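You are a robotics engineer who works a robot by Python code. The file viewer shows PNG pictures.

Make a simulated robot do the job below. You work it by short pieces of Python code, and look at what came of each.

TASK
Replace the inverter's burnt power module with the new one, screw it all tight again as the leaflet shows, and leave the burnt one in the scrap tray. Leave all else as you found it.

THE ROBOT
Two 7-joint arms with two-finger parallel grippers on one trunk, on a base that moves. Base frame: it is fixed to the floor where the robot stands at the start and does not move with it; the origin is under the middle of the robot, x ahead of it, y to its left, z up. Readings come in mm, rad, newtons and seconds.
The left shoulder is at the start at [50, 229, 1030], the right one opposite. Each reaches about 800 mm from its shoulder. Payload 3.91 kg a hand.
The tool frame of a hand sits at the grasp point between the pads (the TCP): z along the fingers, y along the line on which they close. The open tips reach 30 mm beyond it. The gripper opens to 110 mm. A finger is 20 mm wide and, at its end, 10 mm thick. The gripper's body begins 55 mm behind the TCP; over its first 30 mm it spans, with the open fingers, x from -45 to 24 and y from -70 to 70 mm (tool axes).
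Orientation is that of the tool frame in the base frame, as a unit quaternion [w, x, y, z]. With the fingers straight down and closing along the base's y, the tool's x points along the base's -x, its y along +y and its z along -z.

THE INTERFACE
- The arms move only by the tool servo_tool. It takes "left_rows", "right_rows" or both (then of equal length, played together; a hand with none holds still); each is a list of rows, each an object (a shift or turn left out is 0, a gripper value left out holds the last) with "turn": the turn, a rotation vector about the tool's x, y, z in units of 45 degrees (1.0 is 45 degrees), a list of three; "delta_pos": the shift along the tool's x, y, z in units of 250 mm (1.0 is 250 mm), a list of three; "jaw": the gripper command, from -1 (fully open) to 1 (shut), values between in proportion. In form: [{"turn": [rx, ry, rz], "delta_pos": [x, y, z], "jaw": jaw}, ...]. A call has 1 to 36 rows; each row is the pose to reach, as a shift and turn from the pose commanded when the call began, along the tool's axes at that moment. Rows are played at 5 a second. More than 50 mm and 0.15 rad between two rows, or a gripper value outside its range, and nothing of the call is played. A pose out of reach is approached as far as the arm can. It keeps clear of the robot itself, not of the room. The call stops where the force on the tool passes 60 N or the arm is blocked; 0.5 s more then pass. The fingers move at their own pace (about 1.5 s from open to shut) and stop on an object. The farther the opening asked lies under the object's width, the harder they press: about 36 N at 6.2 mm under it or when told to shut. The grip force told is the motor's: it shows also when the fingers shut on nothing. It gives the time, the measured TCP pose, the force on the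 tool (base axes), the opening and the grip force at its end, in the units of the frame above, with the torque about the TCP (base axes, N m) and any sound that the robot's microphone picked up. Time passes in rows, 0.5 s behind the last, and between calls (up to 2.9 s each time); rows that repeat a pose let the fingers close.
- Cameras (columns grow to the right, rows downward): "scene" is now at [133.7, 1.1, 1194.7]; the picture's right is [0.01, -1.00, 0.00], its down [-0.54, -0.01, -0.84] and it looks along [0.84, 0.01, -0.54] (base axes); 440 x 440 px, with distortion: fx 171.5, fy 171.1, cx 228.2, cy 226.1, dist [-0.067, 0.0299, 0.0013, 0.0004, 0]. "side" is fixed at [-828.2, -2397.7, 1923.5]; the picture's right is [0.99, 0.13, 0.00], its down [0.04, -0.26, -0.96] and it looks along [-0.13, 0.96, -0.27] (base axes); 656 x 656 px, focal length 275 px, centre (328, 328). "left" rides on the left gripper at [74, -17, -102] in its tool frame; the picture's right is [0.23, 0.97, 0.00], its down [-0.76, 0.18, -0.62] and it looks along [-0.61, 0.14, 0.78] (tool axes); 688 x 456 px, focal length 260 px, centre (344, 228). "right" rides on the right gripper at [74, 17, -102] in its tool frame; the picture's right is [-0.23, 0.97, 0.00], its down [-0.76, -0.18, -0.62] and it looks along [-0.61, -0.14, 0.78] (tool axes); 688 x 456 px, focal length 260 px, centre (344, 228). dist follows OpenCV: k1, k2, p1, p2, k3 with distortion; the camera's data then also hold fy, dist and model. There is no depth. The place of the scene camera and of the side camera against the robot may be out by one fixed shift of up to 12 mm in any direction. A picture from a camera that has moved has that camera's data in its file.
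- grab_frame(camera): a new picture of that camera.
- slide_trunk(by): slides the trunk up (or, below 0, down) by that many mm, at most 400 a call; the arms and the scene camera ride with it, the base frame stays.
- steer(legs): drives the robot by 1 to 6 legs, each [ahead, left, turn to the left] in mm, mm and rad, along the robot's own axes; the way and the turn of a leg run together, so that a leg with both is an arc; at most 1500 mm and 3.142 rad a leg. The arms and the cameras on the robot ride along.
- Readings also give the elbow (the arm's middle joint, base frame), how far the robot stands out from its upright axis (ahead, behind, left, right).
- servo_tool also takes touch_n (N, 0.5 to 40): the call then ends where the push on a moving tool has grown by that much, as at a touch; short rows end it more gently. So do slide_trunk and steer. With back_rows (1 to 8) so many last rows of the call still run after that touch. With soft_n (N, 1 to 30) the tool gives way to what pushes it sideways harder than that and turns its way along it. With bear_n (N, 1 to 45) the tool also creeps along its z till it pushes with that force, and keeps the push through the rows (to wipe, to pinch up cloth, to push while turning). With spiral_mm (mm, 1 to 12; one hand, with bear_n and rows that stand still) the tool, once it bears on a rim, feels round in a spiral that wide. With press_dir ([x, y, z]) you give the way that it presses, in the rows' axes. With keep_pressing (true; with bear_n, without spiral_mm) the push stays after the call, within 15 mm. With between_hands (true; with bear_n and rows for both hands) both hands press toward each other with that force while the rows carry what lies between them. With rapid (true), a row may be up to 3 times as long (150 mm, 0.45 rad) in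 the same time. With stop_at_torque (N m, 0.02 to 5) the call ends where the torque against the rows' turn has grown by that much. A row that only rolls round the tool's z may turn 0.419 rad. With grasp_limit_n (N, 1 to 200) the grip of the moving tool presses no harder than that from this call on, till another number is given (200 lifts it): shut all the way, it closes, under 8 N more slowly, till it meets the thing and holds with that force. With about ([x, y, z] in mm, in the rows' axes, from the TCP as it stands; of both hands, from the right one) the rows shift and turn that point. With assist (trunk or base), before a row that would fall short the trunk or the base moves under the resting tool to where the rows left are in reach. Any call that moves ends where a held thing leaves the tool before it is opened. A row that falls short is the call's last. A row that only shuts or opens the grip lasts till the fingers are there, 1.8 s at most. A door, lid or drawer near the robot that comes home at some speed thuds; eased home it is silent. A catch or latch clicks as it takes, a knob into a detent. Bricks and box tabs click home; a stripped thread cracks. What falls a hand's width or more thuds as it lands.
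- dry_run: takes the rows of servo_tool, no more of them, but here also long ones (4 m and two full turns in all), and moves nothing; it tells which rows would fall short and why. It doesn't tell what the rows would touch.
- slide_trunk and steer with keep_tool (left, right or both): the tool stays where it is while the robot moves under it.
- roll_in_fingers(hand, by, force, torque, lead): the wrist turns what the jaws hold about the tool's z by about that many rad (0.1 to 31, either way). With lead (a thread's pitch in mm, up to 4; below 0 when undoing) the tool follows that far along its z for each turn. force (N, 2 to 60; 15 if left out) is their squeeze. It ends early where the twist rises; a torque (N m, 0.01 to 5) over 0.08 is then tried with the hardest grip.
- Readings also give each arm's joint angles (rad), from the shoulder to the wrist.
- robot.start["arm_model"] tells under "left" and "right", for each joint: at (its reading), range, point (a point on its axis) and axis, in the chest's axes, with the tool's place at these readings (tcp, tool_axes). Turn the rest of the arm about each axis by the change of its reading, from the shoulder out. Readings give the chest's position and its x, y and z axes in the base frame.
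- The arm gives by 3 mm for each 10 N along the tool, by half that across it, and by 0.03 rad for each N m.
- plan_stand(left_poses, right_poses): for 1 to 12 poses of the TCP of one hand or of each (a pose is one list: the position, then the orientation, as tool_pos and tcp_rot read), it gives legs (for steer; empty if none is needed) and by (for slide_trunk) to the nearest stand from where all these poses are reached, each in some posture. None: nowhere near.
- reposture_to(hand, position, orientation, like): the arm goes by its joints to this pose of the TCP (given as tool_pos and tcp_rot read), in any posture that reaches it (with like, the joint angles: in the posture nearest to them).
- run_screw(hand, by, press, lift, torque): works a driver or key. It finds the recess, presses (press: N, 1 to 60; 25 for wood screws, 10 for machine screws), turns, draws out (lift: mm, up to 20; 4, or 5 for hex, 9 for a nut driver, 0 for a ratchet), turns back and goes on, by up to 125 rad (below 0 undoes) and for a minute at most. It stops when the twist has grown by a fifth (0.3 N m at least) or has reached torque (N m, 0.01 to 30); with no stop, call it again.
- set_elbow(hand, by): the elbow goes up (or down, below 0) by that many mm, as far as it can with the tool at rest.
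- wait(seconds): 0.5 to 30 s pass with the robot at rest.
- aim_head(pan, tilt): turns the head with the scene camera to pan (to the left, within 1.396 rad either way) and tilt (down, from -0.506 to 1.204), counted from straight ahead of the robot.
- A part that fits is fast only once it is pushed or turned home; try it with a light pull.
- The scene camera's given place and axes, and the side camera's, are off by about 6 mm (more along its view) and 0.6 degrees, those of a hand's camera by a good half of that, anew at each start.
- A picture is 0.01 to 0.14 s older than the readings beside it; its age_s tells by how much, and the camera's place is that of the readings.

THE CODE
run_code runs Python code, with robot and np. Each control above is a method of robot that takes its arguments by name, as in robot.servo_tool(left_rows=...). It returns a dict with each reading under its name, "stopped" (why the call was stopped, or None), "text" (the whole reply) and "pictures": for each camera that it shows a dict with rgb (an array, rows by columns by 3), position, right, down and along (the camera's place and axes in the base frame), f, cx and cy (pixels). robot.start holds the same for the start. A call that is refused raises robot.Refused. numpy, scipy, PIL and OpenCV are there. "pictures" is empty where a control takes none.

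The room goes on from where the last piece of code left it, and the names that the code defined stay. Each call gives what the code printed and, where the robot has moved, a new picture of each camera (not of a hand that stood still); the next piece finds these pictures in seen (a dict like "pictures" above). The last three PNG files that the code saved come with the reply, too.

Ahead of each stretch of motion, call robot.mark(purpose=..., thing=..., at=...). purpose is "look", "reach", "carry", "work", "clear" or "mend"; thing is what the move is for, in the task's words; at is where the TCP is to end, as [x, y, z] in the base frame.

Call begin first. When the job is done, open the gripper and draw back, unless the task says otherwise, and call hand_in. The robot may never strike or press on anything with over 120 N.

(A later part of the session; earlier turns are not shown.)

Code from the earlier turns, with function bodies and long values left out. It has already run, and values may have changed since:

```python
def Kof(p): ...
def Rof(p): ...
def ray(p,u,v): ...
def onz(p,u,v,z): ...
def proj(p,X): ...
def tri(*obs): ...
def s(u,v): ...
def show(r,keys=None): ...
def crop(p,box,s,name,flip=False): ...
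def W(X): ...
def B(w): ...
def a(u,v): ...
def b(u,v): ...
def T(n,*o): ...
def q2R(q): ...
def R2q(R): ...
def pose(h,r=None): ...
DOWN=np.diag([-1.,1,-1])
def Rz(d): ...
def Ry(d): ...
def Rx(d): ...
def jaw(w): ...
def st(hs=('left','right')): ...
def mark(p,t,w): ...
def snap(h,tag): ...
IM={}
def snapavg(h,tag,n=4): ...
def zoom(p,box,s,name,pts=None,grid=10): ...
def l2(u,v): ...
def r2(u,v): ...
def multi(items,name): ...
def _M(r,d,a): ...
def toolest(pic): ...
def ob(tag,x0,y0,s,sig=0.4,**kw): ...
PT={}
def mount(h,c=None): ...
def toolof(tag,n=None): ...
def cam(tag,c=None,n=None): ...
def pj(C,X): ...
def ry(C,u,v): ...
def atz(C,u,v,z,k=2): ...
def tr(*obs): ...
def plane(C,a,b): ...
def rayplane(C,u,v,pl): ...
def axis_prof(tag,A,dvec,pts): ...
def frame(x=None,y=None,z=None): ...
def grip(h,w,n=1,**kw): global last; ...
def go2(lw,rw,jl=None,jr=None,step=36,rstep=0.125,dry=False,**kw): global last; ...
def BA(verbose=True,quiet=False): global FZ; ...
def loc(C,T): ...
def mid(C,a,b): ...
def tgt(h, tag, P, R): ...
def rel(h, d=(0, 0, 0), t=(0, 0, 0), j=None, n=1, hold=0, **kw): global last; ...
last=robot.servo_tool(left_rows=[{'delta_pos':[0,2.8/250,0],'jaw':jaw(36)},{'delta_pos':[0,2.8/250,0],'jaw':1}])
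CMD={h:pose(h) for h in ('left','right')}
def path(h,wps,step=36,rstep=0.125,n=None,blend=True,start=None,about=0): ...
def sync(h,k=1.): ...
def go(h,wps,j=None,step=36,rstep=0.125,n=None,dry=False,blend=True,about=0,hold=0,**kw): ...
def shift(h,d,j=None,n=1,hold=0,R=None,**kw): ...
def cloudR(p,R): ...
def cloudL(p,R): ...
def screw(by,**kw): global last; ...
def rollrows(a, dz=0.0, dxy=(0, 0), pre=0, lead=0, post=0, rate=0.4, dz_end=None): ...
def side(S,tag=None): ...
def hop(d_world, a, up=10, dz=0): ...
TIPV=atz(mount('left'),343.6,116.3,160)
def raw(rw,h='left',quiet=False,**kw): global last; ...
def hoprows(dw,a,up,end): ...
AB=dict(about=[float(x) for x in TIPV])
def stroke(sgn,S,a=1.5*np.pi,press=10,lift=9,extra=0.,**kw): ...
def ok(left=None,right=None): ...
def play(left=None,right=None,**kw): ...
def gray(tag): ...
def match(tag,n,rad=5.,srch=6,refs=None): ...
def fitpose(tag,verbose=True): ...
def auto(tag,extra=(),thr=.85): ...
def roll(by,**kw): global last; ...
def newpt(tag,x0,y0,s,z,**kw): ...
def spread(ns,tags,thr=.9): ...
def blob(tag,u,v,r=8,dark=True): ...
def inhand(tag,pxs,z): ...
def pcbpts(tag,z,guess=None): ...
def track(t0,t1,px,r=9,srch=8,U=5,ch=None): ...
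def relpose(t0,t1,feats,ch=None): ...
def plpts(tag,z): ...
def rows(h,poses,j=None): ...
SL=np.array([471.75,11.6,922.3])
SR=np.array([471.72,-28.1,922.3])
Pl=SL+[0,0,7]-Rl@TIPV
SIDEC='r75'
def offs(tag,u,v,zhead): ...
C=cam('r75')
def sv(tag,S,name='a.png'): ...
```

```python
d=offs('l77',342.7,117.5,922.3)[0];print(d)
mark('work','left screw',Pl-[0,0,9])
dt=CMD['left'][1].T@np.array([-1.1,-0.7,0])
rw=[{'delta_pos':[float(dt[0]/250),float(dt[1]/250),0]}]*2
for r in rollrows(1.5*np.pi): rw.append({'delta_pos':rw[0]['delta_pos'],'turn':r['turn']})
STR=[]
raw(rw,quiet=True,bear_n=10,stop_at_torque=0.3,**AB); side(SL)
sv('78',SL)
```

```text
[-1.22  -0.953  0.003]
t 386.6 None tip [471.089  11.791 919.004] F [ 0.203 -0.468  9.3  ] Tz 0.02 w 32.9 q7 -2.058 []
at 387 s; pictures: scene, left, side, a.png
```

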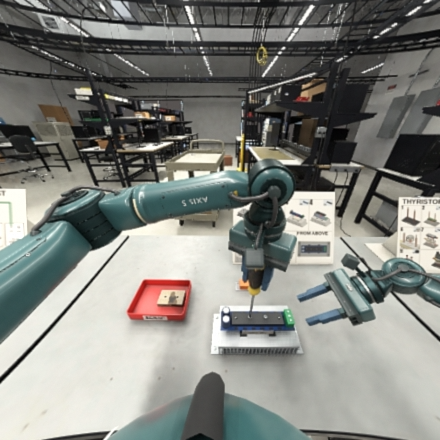

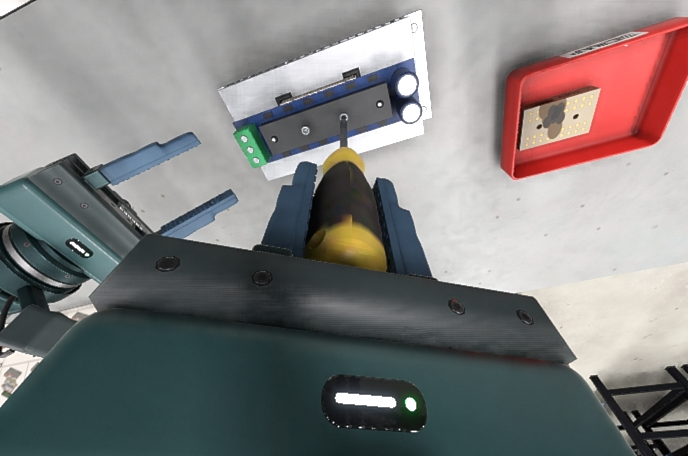

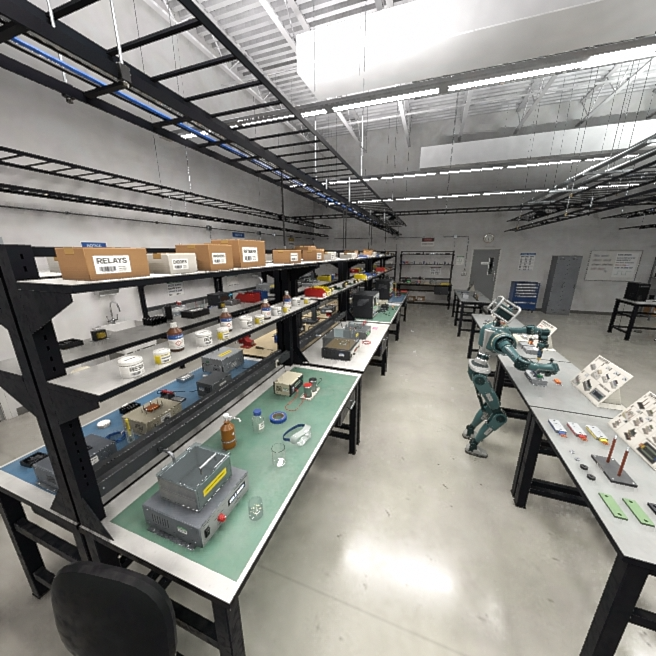

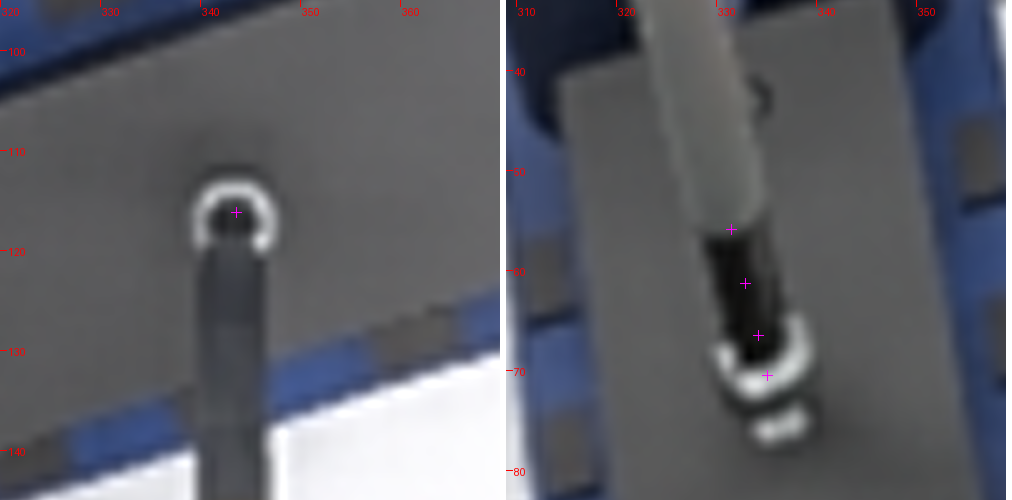

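```python
for i in range(3):
    s=stroke(1,SL,stop_at_torque=0.25)
    if s: break
multi(STR,'a.png')
```

```text
t 389.9 None tip [472.371  12.587 922.803] F [ 0.516  0.929 -0.8  ] Tz 0.01 w 32.9 q7 2.534 []
t 393.6 None tip [471.722  12.562 917.905] F [-0.504  0.914  9.2  ] Tz 0.01 w 32.9 q7 -2.068 []
t 397.1 None tip [472.988  12.105 922.003] F [-0.077 -0.119 -0.5  ] Tz 0.02 w 32.9 q7 2.538 []
t 400.8 None tip [472.312  12.619 915.912] F [-0.427  1.033  9.6  ] Tz 0.02 w 32.9 q7 -2.066 []
t 404.3 None tip [471.439  12.179 922.703] F [0.174 0.14  0.   ] Tz 0.03 w 32.9 q7 2.546 []
t 407.9 None tip [471.472  12.855 915.3  ] F [0.705 0.05  9.2  ] Tz 0.01 w 32.9 q7 -2.058 []
at 408 s; pictures: scene, side, a.png
```

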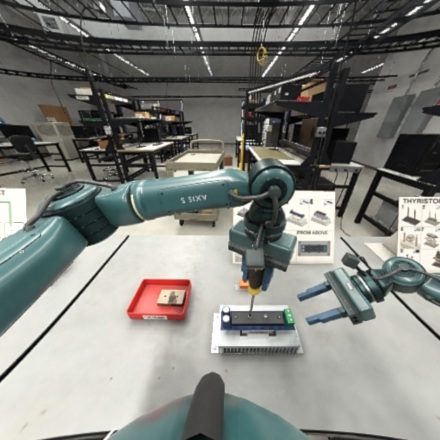

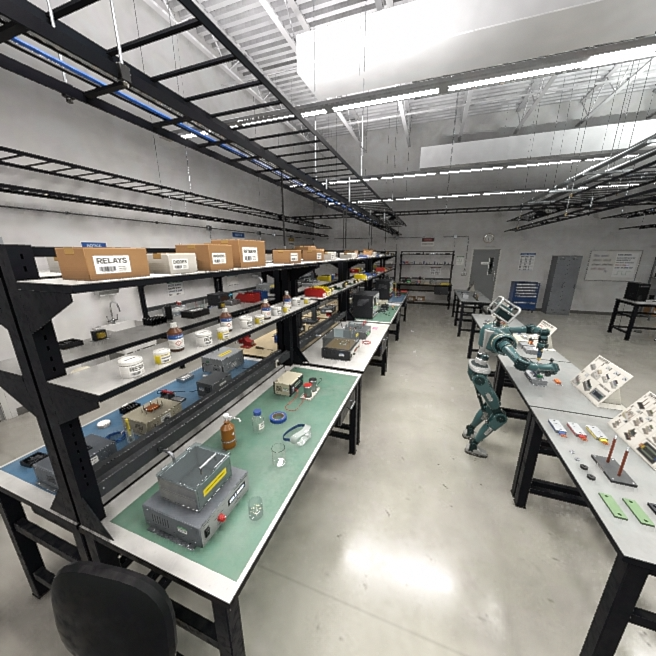

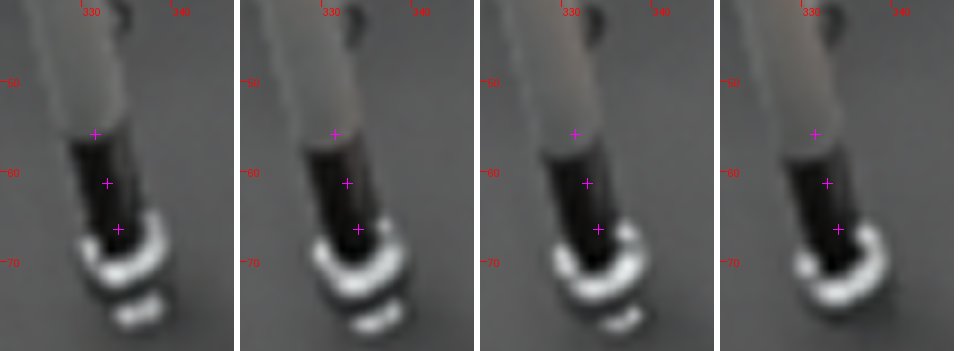

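```python
snapavg('left','l79');snapavg('right','r79')
S0=PT['sL']
it=[]
for tag,ct in (('r10','r10'),('r75','r75'),('r79','r75')):
    C=cam(ct); c=pj(C,S0); x,y=int(round(c[0])),int(round(c[1]))
    ring=[S0+[4*np.cos(a),4*np.sin(a),z] for a in (-np.pi/2,) for z in (-4,0,2,4)]
    it.append((IM[tag],(x-12,y-15,x+12,y+12),14,pj(C,ring)))
multi(it,'a.png')
multi([(IM[t],(300,100,400,280),4,None) for t in ('l20','l78','l79')],'b.png')
```

```text
at 408 s; pictures: a.png, b.png
```

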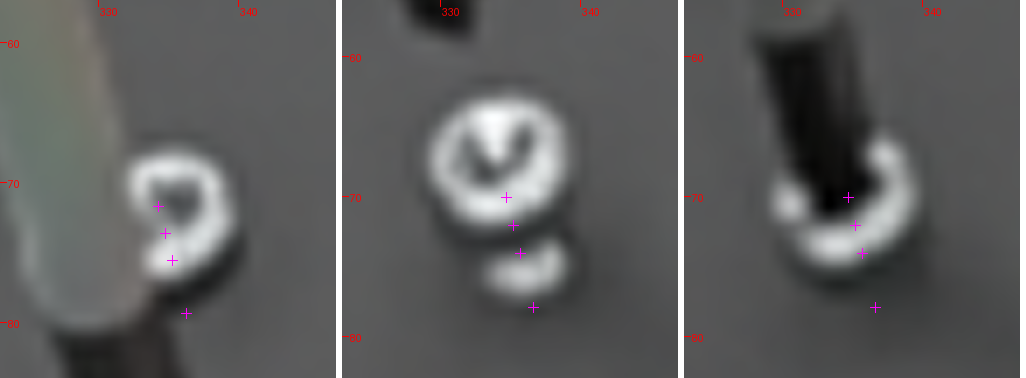

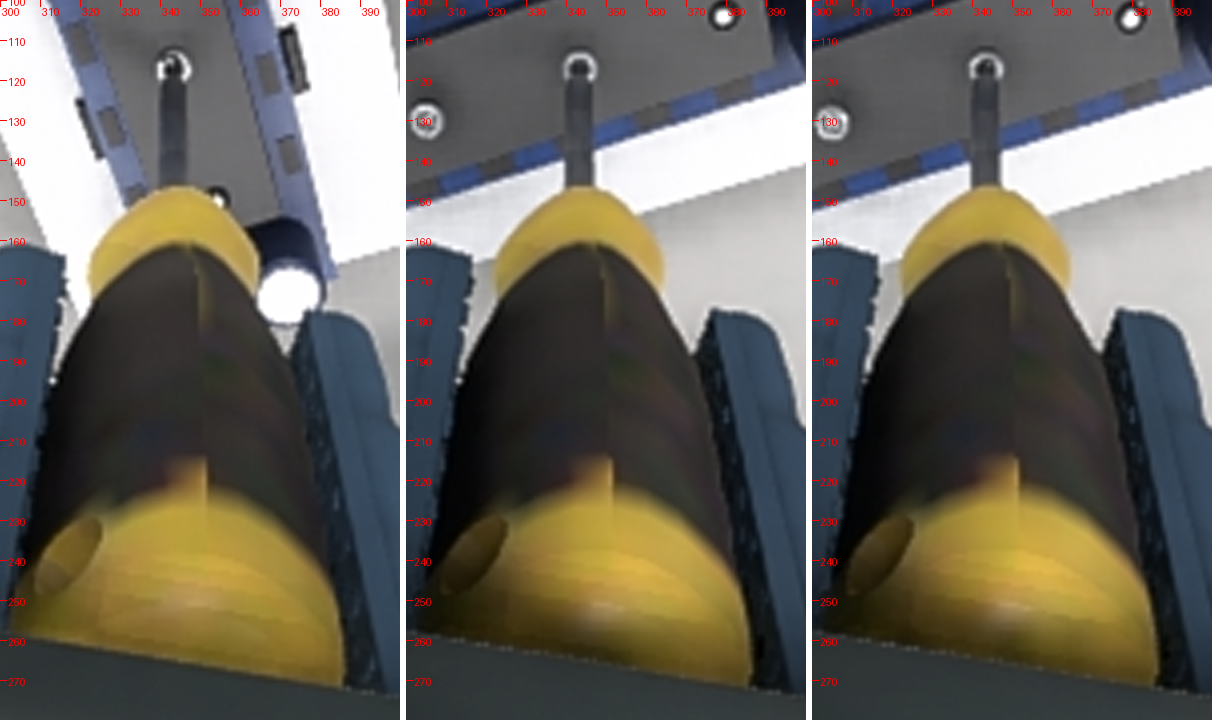

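```python
def stroke2(S,back=1.5*np.pi,a=1.5*np.pi,rate=0.4,lift=9,press=10,tq=0.15):
    if back: raw(rollrows(-back,dz=-lift,pre=2),quiet=True,**AB)
    raw([{'delta_pos':[0,0,0]}]*2+rollrows(a,rate=rate),quiet=True,bear_n=press,stop_at_torque=tq,**AB); side(S)
    return last['stopped']
stroke2(SL,rate=0.25)
multi(STR[-4:],'a.png')
```

```text
t 411.4 None tip [473.054  13.814 921.908] F [-0.97 -0.72 -0.5 ] Tz -0.01 w 32.9 q7 2.56 []
t 416.4 None tip [471.877  11.261 917.403] F [ 0.797 -0.851  8.6  ] Tz 0.01 w 32.9 q7 -2.061 []
at 416 s; pictures: scene, side, a.png
```

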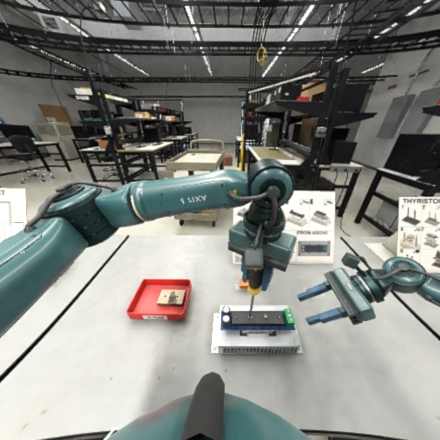

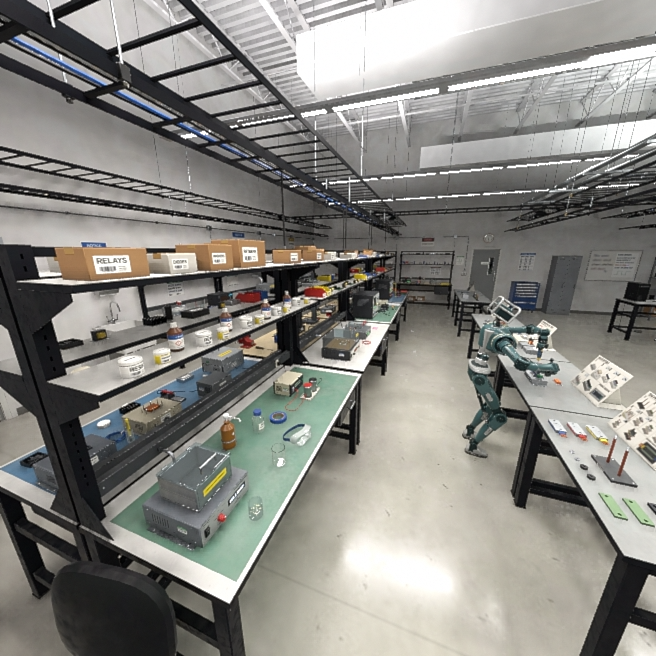

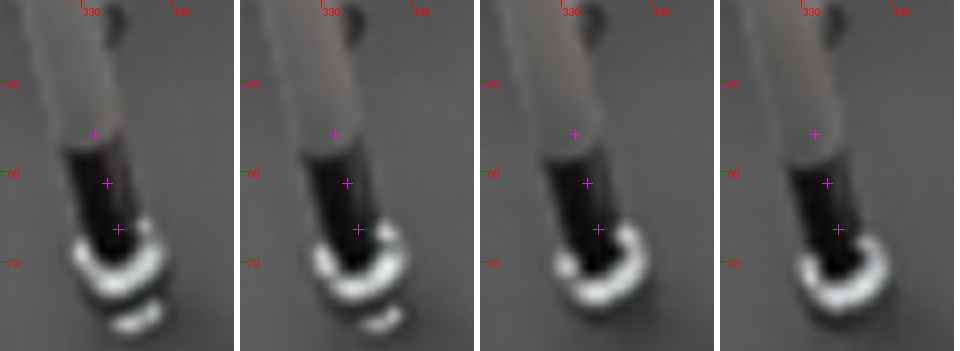

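```python
for i in range(2):
    if stroke2(SL,rate=0.27): break
multi(STR[-4:],'a.png'); st('left')
```

```text
t 419.8 None tip [471.228  13.288 922.304] F [ 0.405  0.496 -0.9  ] Tz -0.01 w 32.9 q7 2.501 []
t 424.5 None tip [471.777  12.953 915.199] F [-0.726  0.048 10.5  ] Tz 0.04 w 32.9 q7 -2.061 []
t 427.9 None tip [472.09   12.736 919.5  ] F [-0.063  0.293 -1.   ] Tz 0.01 w 32.9 q7 2.522 []
t 429.6 stopped in row 6 (left hand): the torque grew by the amount asked; the commanded pose is now the measured one tip [472.14   10.737 915.195] F [-0.265 -0.671 -0.2  ] Tz 0.02 w 32.9 q7 2.073 ['stopped in row 6 (left hand): the torque grew by the amount asked; the commanded pose is now the measured one']
t 429.6 stopped stopped in row 6 (left hand): the torque grew by the amount asked; the commanded pose is now the measured one
left [ 471.801   11.226 1077.2  ] z [-0.006, -0.007, -1.0] y [0.521, -0.854, 0.003] F [-0.265 -0.671 -0.2  ] T [-0.069  0.036  0.02 ] w 32.9 35.7 q [2.026, 0.066, -1.74, 1.667, -1.119, 1.401, 2.073]
  > left joints allow a turn about the tool's z of: [5.061, -1.571]
  > stopped in row 6 (left hand): the torque grew by the amount asked; the commanded pose is now the measured one
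at 430 s; pictures: scene, left, side, a.png
```

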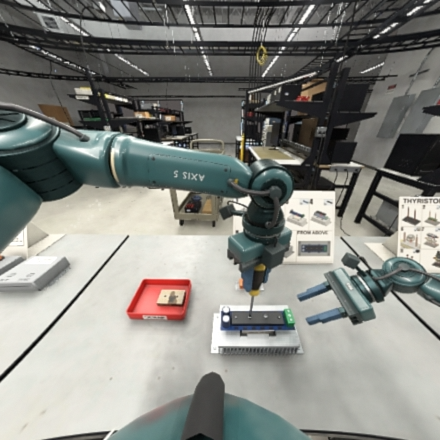

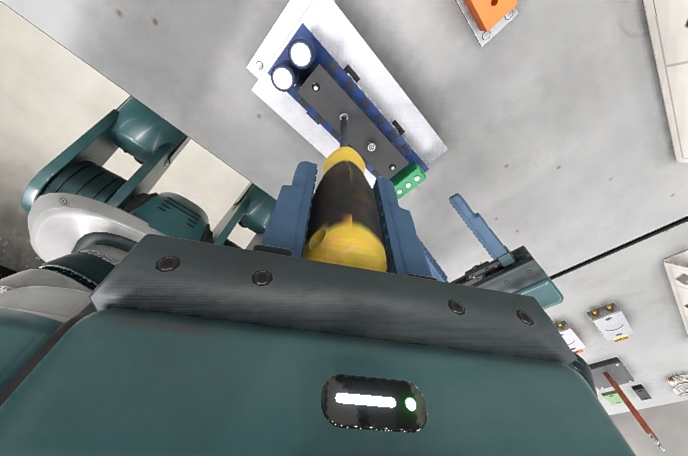

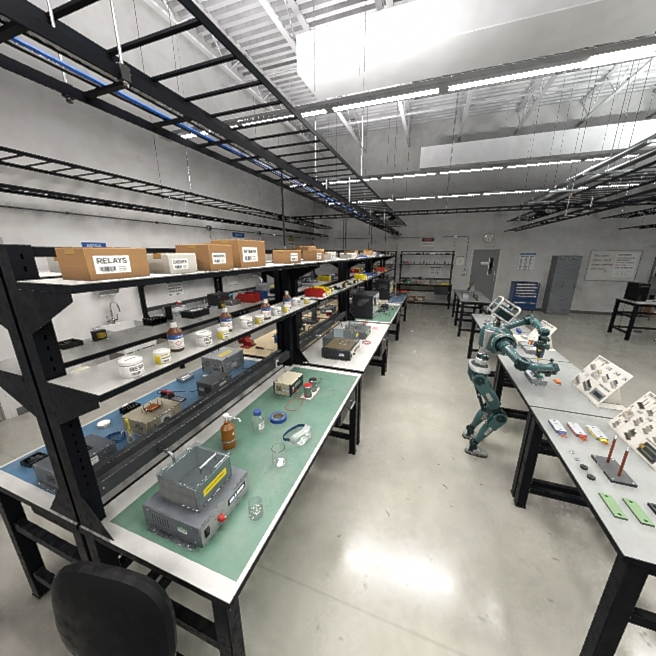

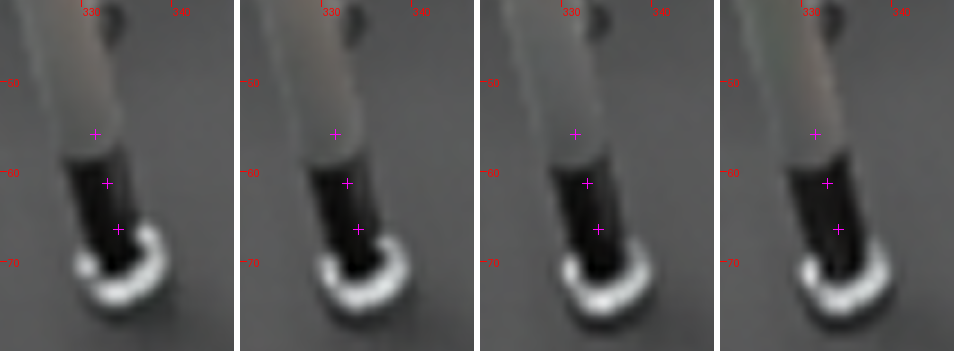

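```python
P,Rm=CMD['left']; tip=P+Rm@TIPV
Rl=Rz(-121)@DOWN
tR=np.array([472.3,-27.9,924.5])
mark('reach','right screw',tR-Rl@TIPV)
wp=[(tip+[0,0,7],Rm),(tip+[0,-3,14],Rm),(tip+[0,-15,17],Rz(-140)@DOWN),(tip+[0,-29,16.5],Rz(-133)@DOWN),(tR+[0,1.5,4],Rz(-126)@DOWN),(tR,Rl)]
play(left=[(t-Rr@TIPV,Rr) for t,Rr in wp])
sv('80',SR)
```

```text
t 431.2 stopped None
left [ 472.43   -27.816 1085.7  ] z [0.0, 0.0, -1.0] y [0.86, -0.51, 0.0] F [ 0.119 -0.077 -0.6  ] T [ 0.026 -0.025  0.04 ] w 32.9 35.7 q [2.087, -0.079, -1.775, 1.515, -1.031, 1.384, 2.524]
  > left joints allow a turn about the tool's z of: [5.585, -0.873]
  err left [ 1.009  1.214 -0.8  ] [0.    0.    5.702]
at 431 s; pictures: scene, left, side, a.png
```

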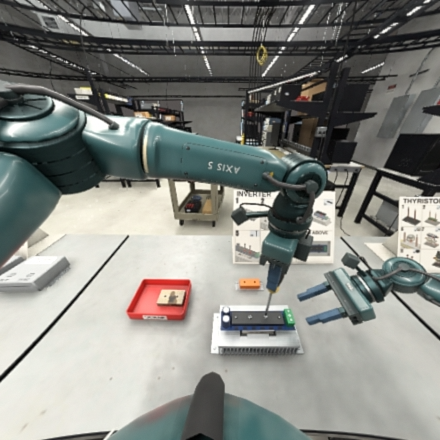

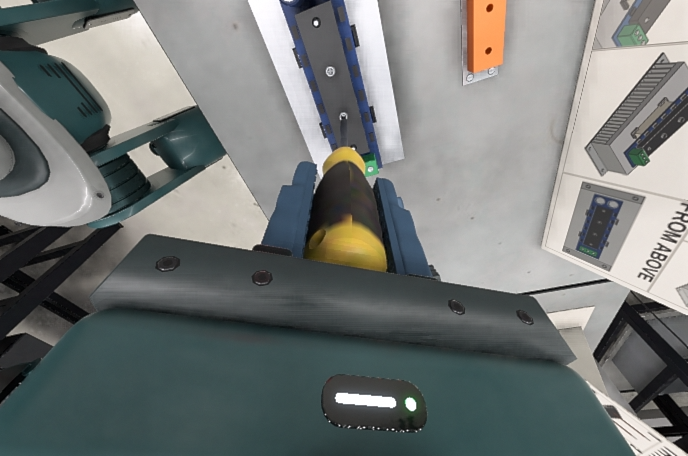

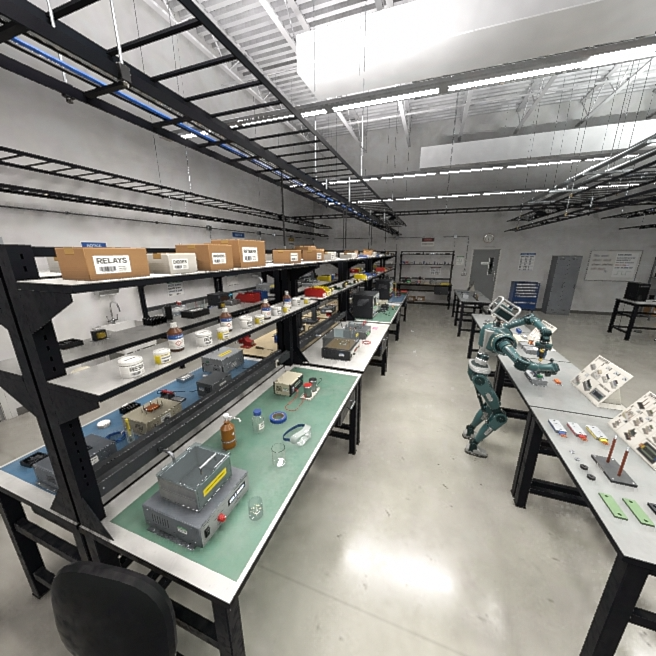

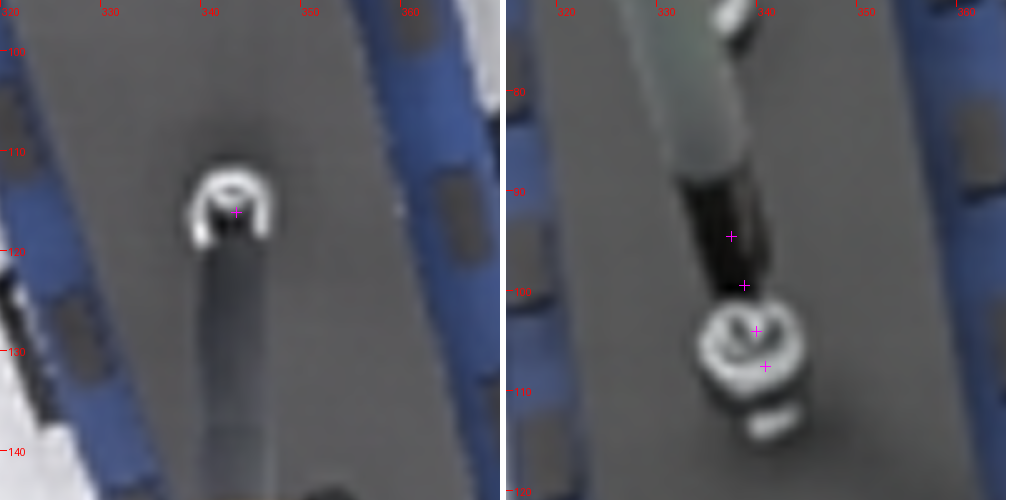

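```python
d=offs('l80',343.0,116.1,922.3)[0];print(d)
mark('work','right screw',tR-Rl@TIPV-[0,0,8])
dt=CMD['left'][1].T@np.array([d[0]*.6,d[1]*.6,-3.0])
rw=[{'delta_pos':[float(x/250) for x in dt]}]*3
for r in rollrows(1.5*np.pi): rw.append({'delta_pos':rw[0]['delta_pos'],'turn':r['turn']})
STR=[]
raw(rw,quiet=True,bear_n=10,stop_at_torque=0.25,**AB); side(SR)
sv('81',SR)
```

```text
[-0.772 -0.541  0.   ]
t 435.1 None tip [472.186 -28.197 917.498] F [0.027 0.824 8.5  ] Tz -0.01 w 32.9 q7 -2.075 []
at 435 s; pictures: scene, left, side, a.png
```

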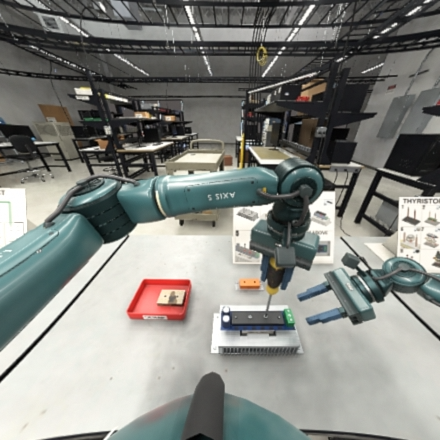

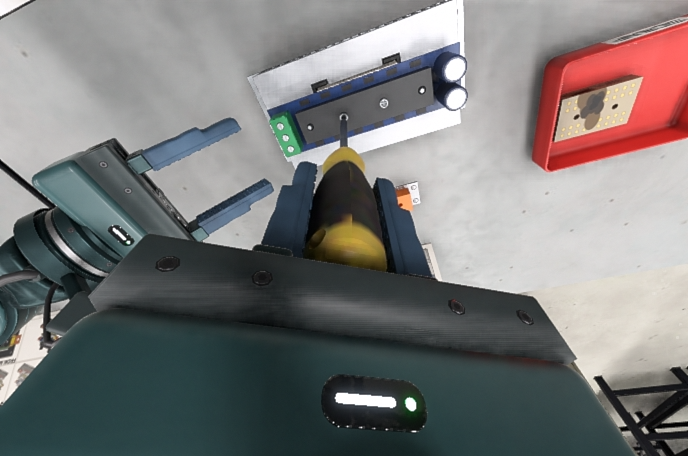

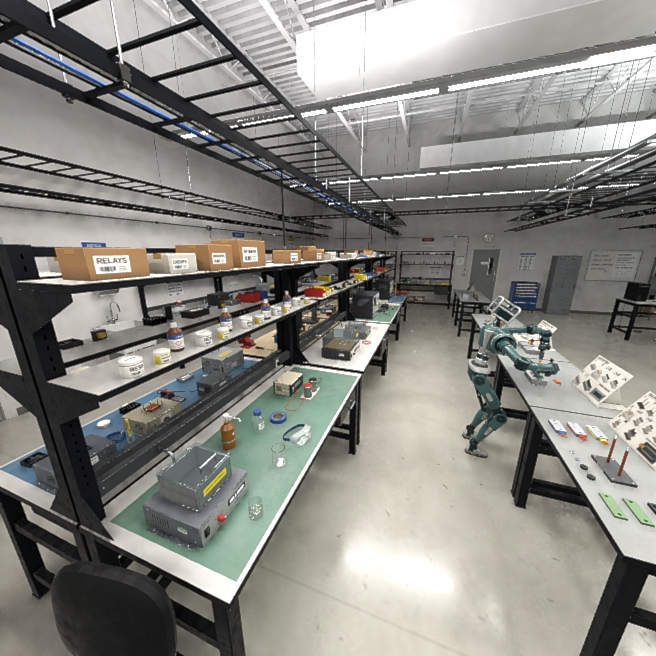

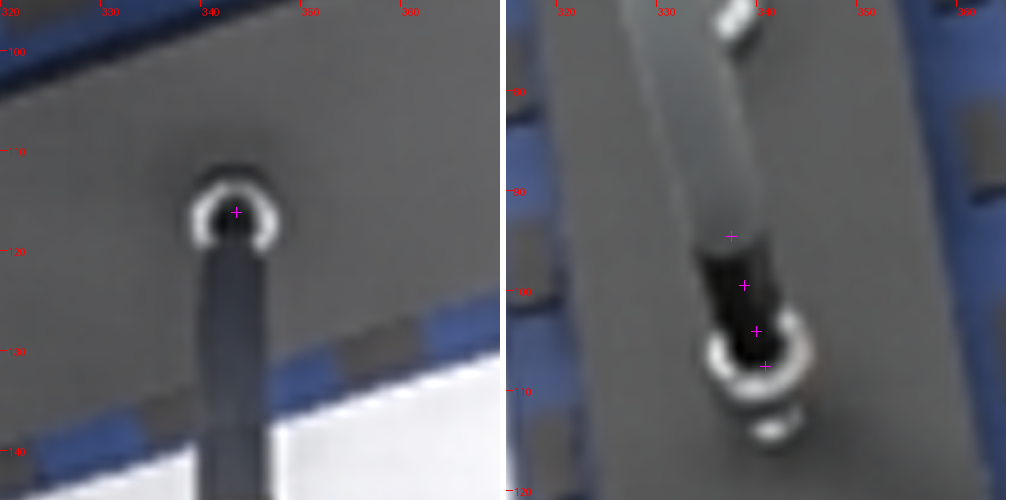

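```python
for i in range(7):
    if stroke2(SR,rate=0.4 if i<4 else 0.27,tq=0.2 if i<4 else 0.15): break
multi(STR,'a.png'); st('left')
```

```text
t 438.4 None tip [471.446 -28.473 922.596] F [-0.203  0.468 -0.9  ] Tz -0.04 w 32.9 q7 2.536 []
t 442.1 None tip [471.498 -26.526 917.709] F [-0.098 -0.021  9.8  ] Tz 0.01 w 32.9 q7 -2.08 []
t 446.3 None tip [470.49  -26.686 923.403] F [-0.217  0.056 -1.6  ] Tz 0.03 w 32.9 q7 2.534 []
t 450.0 None tip [472.361 -27.47  916.496] F [ 0.301 -0.447  9.   ] Tz 0.01 w 32.9 q7 -2.066 []
t 453.5 None tip [469.567 -27.695 922.   ] F [-0.161  0.272 -1.8  ] Tz 0.01 w 32.9 q7 2.546 []
t 457.2 None tip [471.557 -27.001 915.702] F [1.263 0.783 8.   ] Tz -0.04 w 32.9 q7 -2.068 []
t 461.1 None tip [470.63  -26.861 920.803] F [ 0.196  0.042 -0.2  ] Tz 0.02 w 32.9 q7 2.55 []
t 464.9 None tip [472.262 -28.632 915.894] F [ 1.265 -0.648  9.2  ] Tz 0.02 w 32.9 q7 -2.065 []
t 468.4 None tip [470.893 -27.004 920.001] F [-0.418 -0.908 -0.1  ] Tz 0.03 w 32.9 q7 2.557 []
t 472.7 stopped in row 20 (left hand): the torque grew by the amount asked; the commanded pose is now the measured one tip [471.45  -27.143 915.3  ] F [ 0.189 -0.88   0.3  ] Tz -0.06 w 32.9 q7 -1.403 ['stopped in row 20 (left hand): the torque grew by the amount asked; the commanded pose is now the measured one']
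t 472.7 stopped stopped in row 20 (left hand): the torque grew by the amount asked; the commanded pose is now the measured one
left [ 472.827  -26.81  1077.3  ] z [0.0, -0.002, -1.0] y [-0.13, 0.992, -0.002] F [ 0.189 -0.88   0.3  ] T [-0.002  0.01  -0.06 ] w 32.9 35.7 q [1.731, -0.058, -1.442, 1.529, -1.415, 1.693, -1.403]
  > left joints allow a turn about the tool's z of: [1.571, -5.061]
  > stopped in row 20 (left hand): the torque grew by the amount asked; the commanded pose is now the measured one
at 473 s; pictures: scene, left, side, a.png
```

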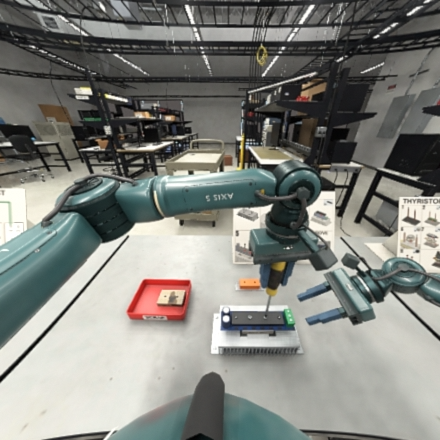

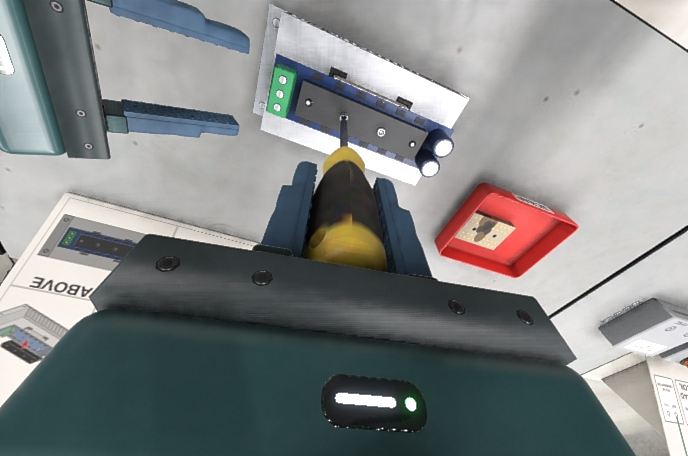

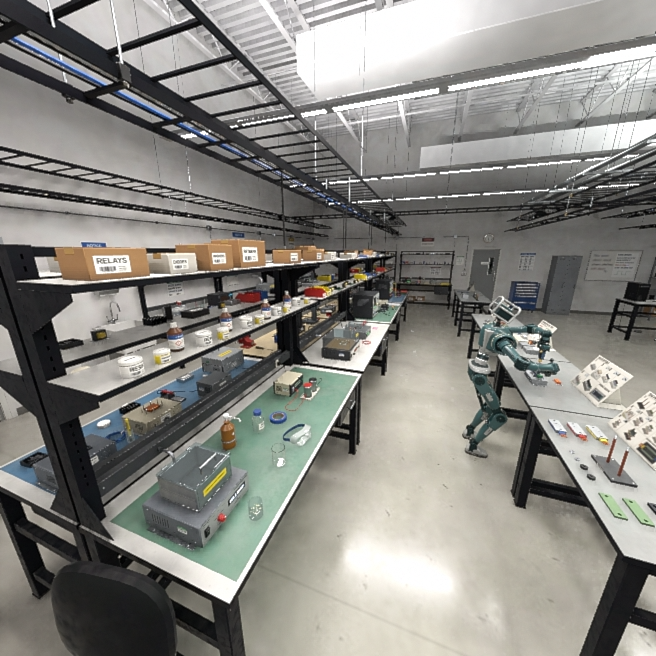

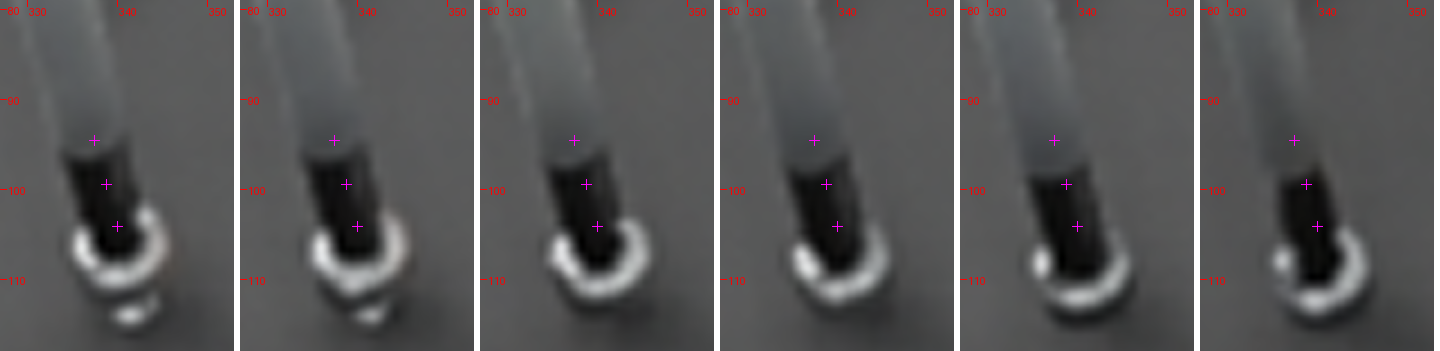

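```python
snapavg('left','l82')
def yaw():
    Rm=pose('left')[1]; return np.arctan2(-Rm[0,1],Rm[1,1])
y0=yaw()
rw=[{'delta_pos':[0,0,0]}]*3+[{'turn':[0,0,float(0.04*(i+1)/(np.pi/4))]} for i in range(22)]
raw(rw,quiet=True,bear_n=15,stop_at_torque=0.4,**AB); side(SR)
print('turned',y0-yaw()); snapavg('left','l83')
multi([(IM[t],(300,100,400,280),4,None) for t in ('l79','l82','l83')],'b.png')
```

```text
t 479.5 stopped in row 18 (left hand): the torque grew by the amount asked; the commanded pose is now the measured one tip [471.644 -27.768 915.2  ] F [ 0.608  0.028 -0.3  ] Tz 0.09 w 32.8 q7 -1.927 ['stopped in row 18 (left hand): the torque grew by the amount asked; the commanded pose is now the measured one']
turned 0.5235039798220744
at 479 s; pictures: scene, left, side, b.png
```

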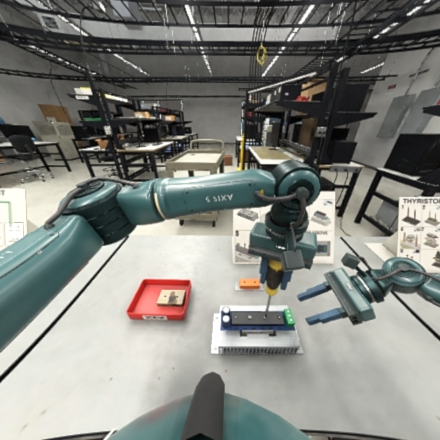

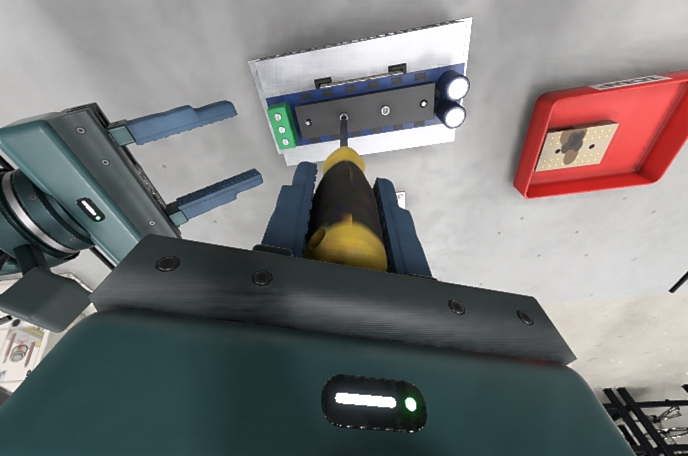

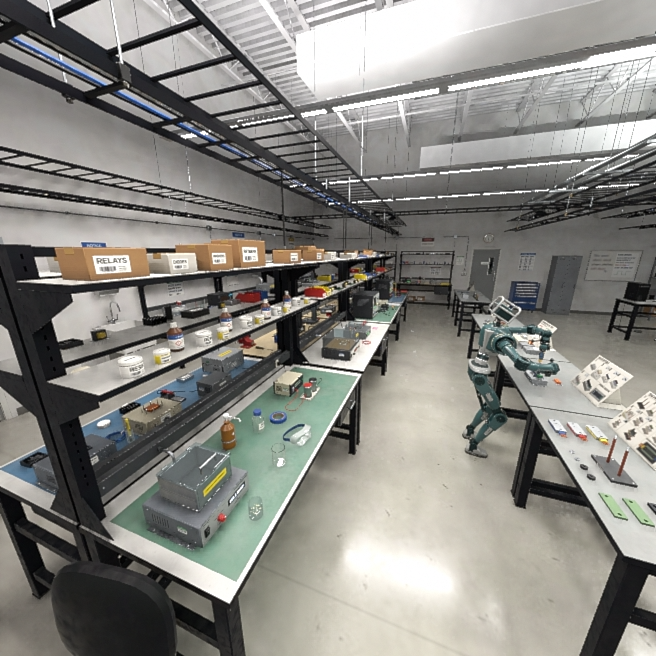

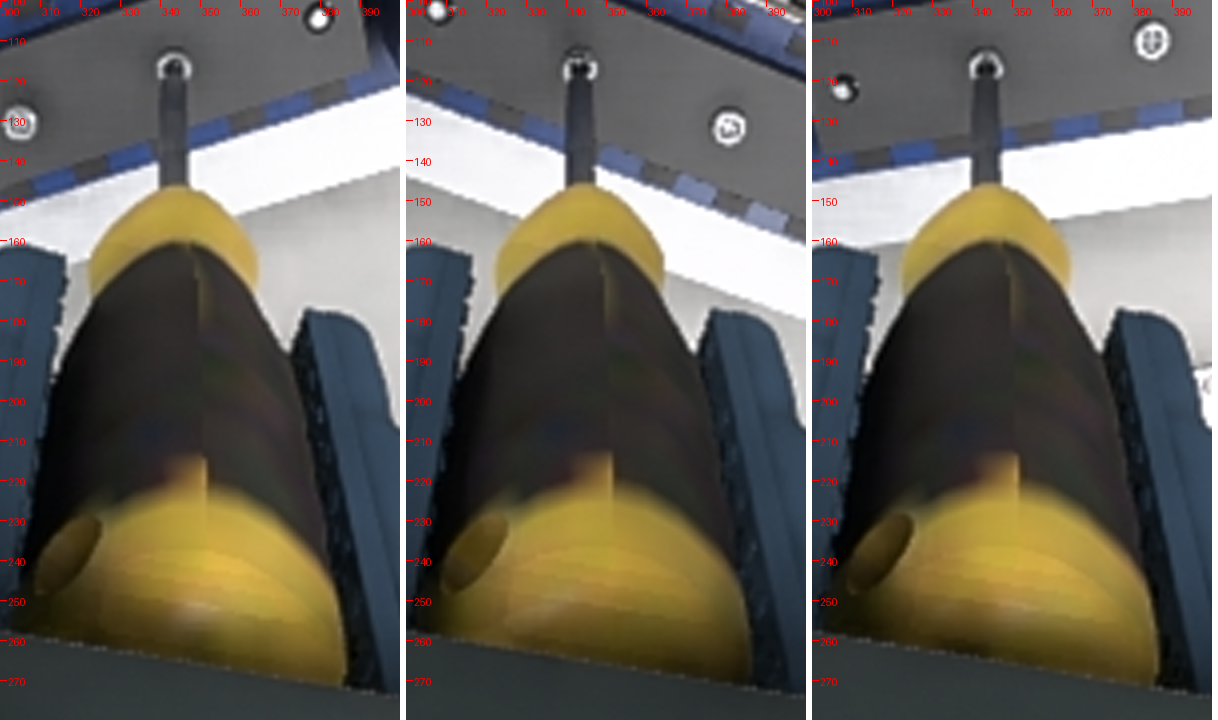

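```python
y0=yaw()
rw=[{'delta_pos':[0,0,0]}]*2+[{'turn':[0,0,float(0.04*(i+1)/(np.pi/4))]} for i in range(9)]
raw(rw,quiet=True,bear_n=16,stop_at_torque=0.48,**AB); side(SR)
print('turned',y0-yaw()); snapavg('left','l84'); st('left')
multi([(IM[t],(300,100,400,280),4,None) for t in ('l83','l84')]+STR[-3:],'b.png')
```

```text
t 483.9 stopped in row 11 (left hand): the torque grew by the amount asked; the commanded pose is now the measured one tip [472.468 -28.547 915.228] F [-1.278  0.236 -1.2  ] Tz 0.14 w 32.8 q7 -2.271 ['stopped in row 11 (left hand): the torque grew by the amount asked; the commanded pose is now the measured one']
turned 0.33694507403983115
t 483.9 stopped stopped in row 11 (left hand): the torque grew by the amount asked; the commanded pose is now the measured one
left [ 475.642  -27.534 1077.2  ] z [-0.014, -0.013, -1.0] y [0.667, 0.745, -0.019] F [-1.278  0.236 -1.2  ] T [-0.004  0.112  0.14 ] w 32.8 35.5 q [1.696, -0.058, -1.408, 1.518, -1.438, 1.719, -2.271]
  > left joints allow a turn about the tool's z of: [0.698, -5.934]
  > stopped in row 11 (left hand): the torque grew by the amount asked; the commanded pose is now the measured one
at 484 s; pictures: scene, left, side, b.png
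```

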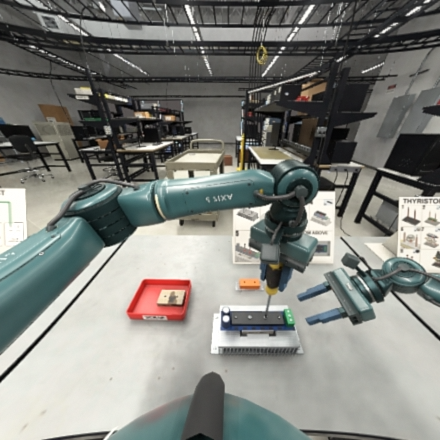

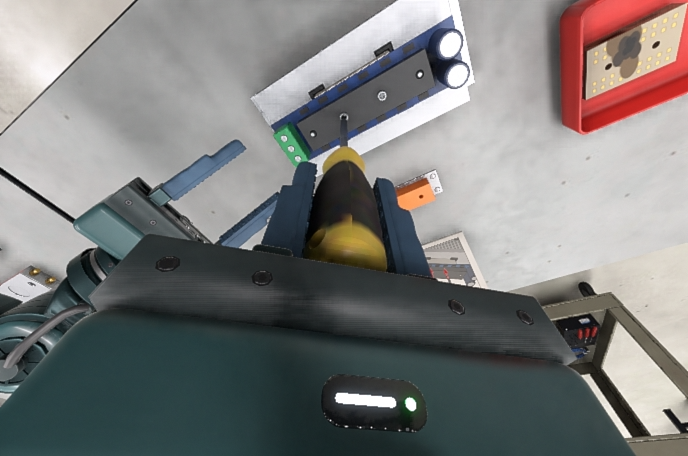

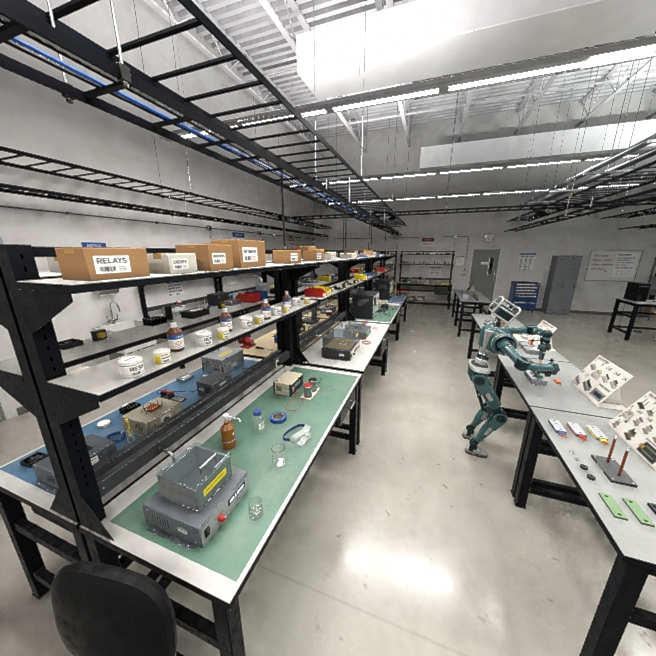

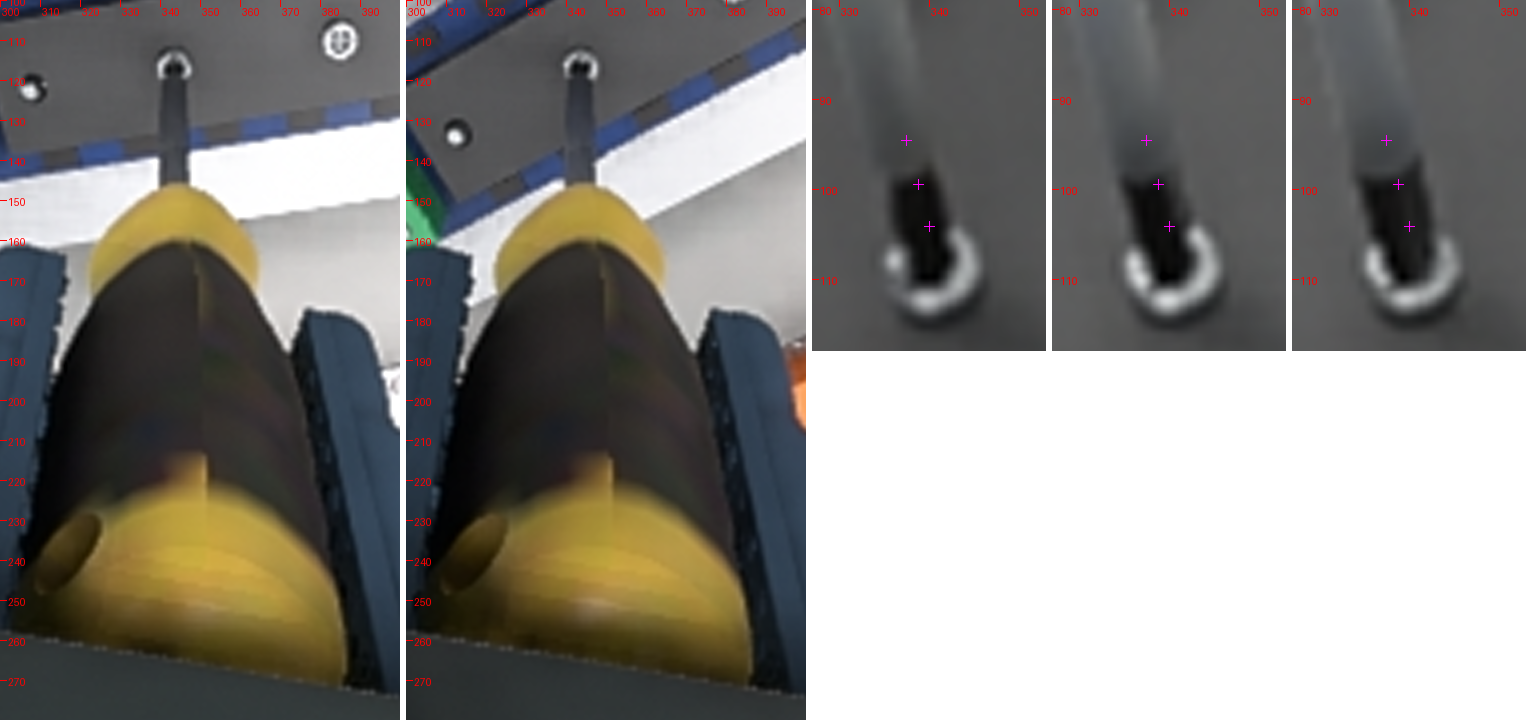

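```python
P,Rm=CMD['left']; tip=P+Rm@TIPV
ya=np.degrees(yaw()); print(ya)
tL=np.array([471.8,12.4,920.3]); yb=37
mark('reach','left screw',tL-Rz(yb)@DOWN@TIPV)
wp=[(tip+[0,0,6],Rm),(tip+[0,0,11],Rm)]
N=10
for i in range(N):
    f=(i+1)/N; s=min(1,f*1.15); s=s*s*(3-2*s)
    t=tip+(tL-tip)*s; t[2]=np.interp(f,[0,.2,.7,1],[tip[2]+11,928,927,tL[2]])
    wp.append((t,Rz(ya+(yb-ya)*f)@DOWN))
play(left=[(t-Rr@TIPV,Rr) for t,Rr in wp])
SL2=PT['sL'].copy(); SR2=PT['sR'].copy()
sv('85',SL2)
```

```text
-41.853717752506775
t 486.7 stopped None
left [ 472.524   14.041 1081.9  ] z [0.005, -0.002, -1.0] y [-0.601, 0.799, -0.005] F [0.251 0.259 0.   ] T [0.061 0.003 0.04 ] w 32.8 35.7 q [1.759, 0.077, -1.457, 1.665, -1.375, 1.677, -0.883]
  > left joints allow a turn about the tool's z of: [2.094, -4.538]
  err left [-0.514  0.922 -0.4  ] [-1.974 -5.299 -0.554]
at 487 s; pictures: scene, left, side, a.png
```

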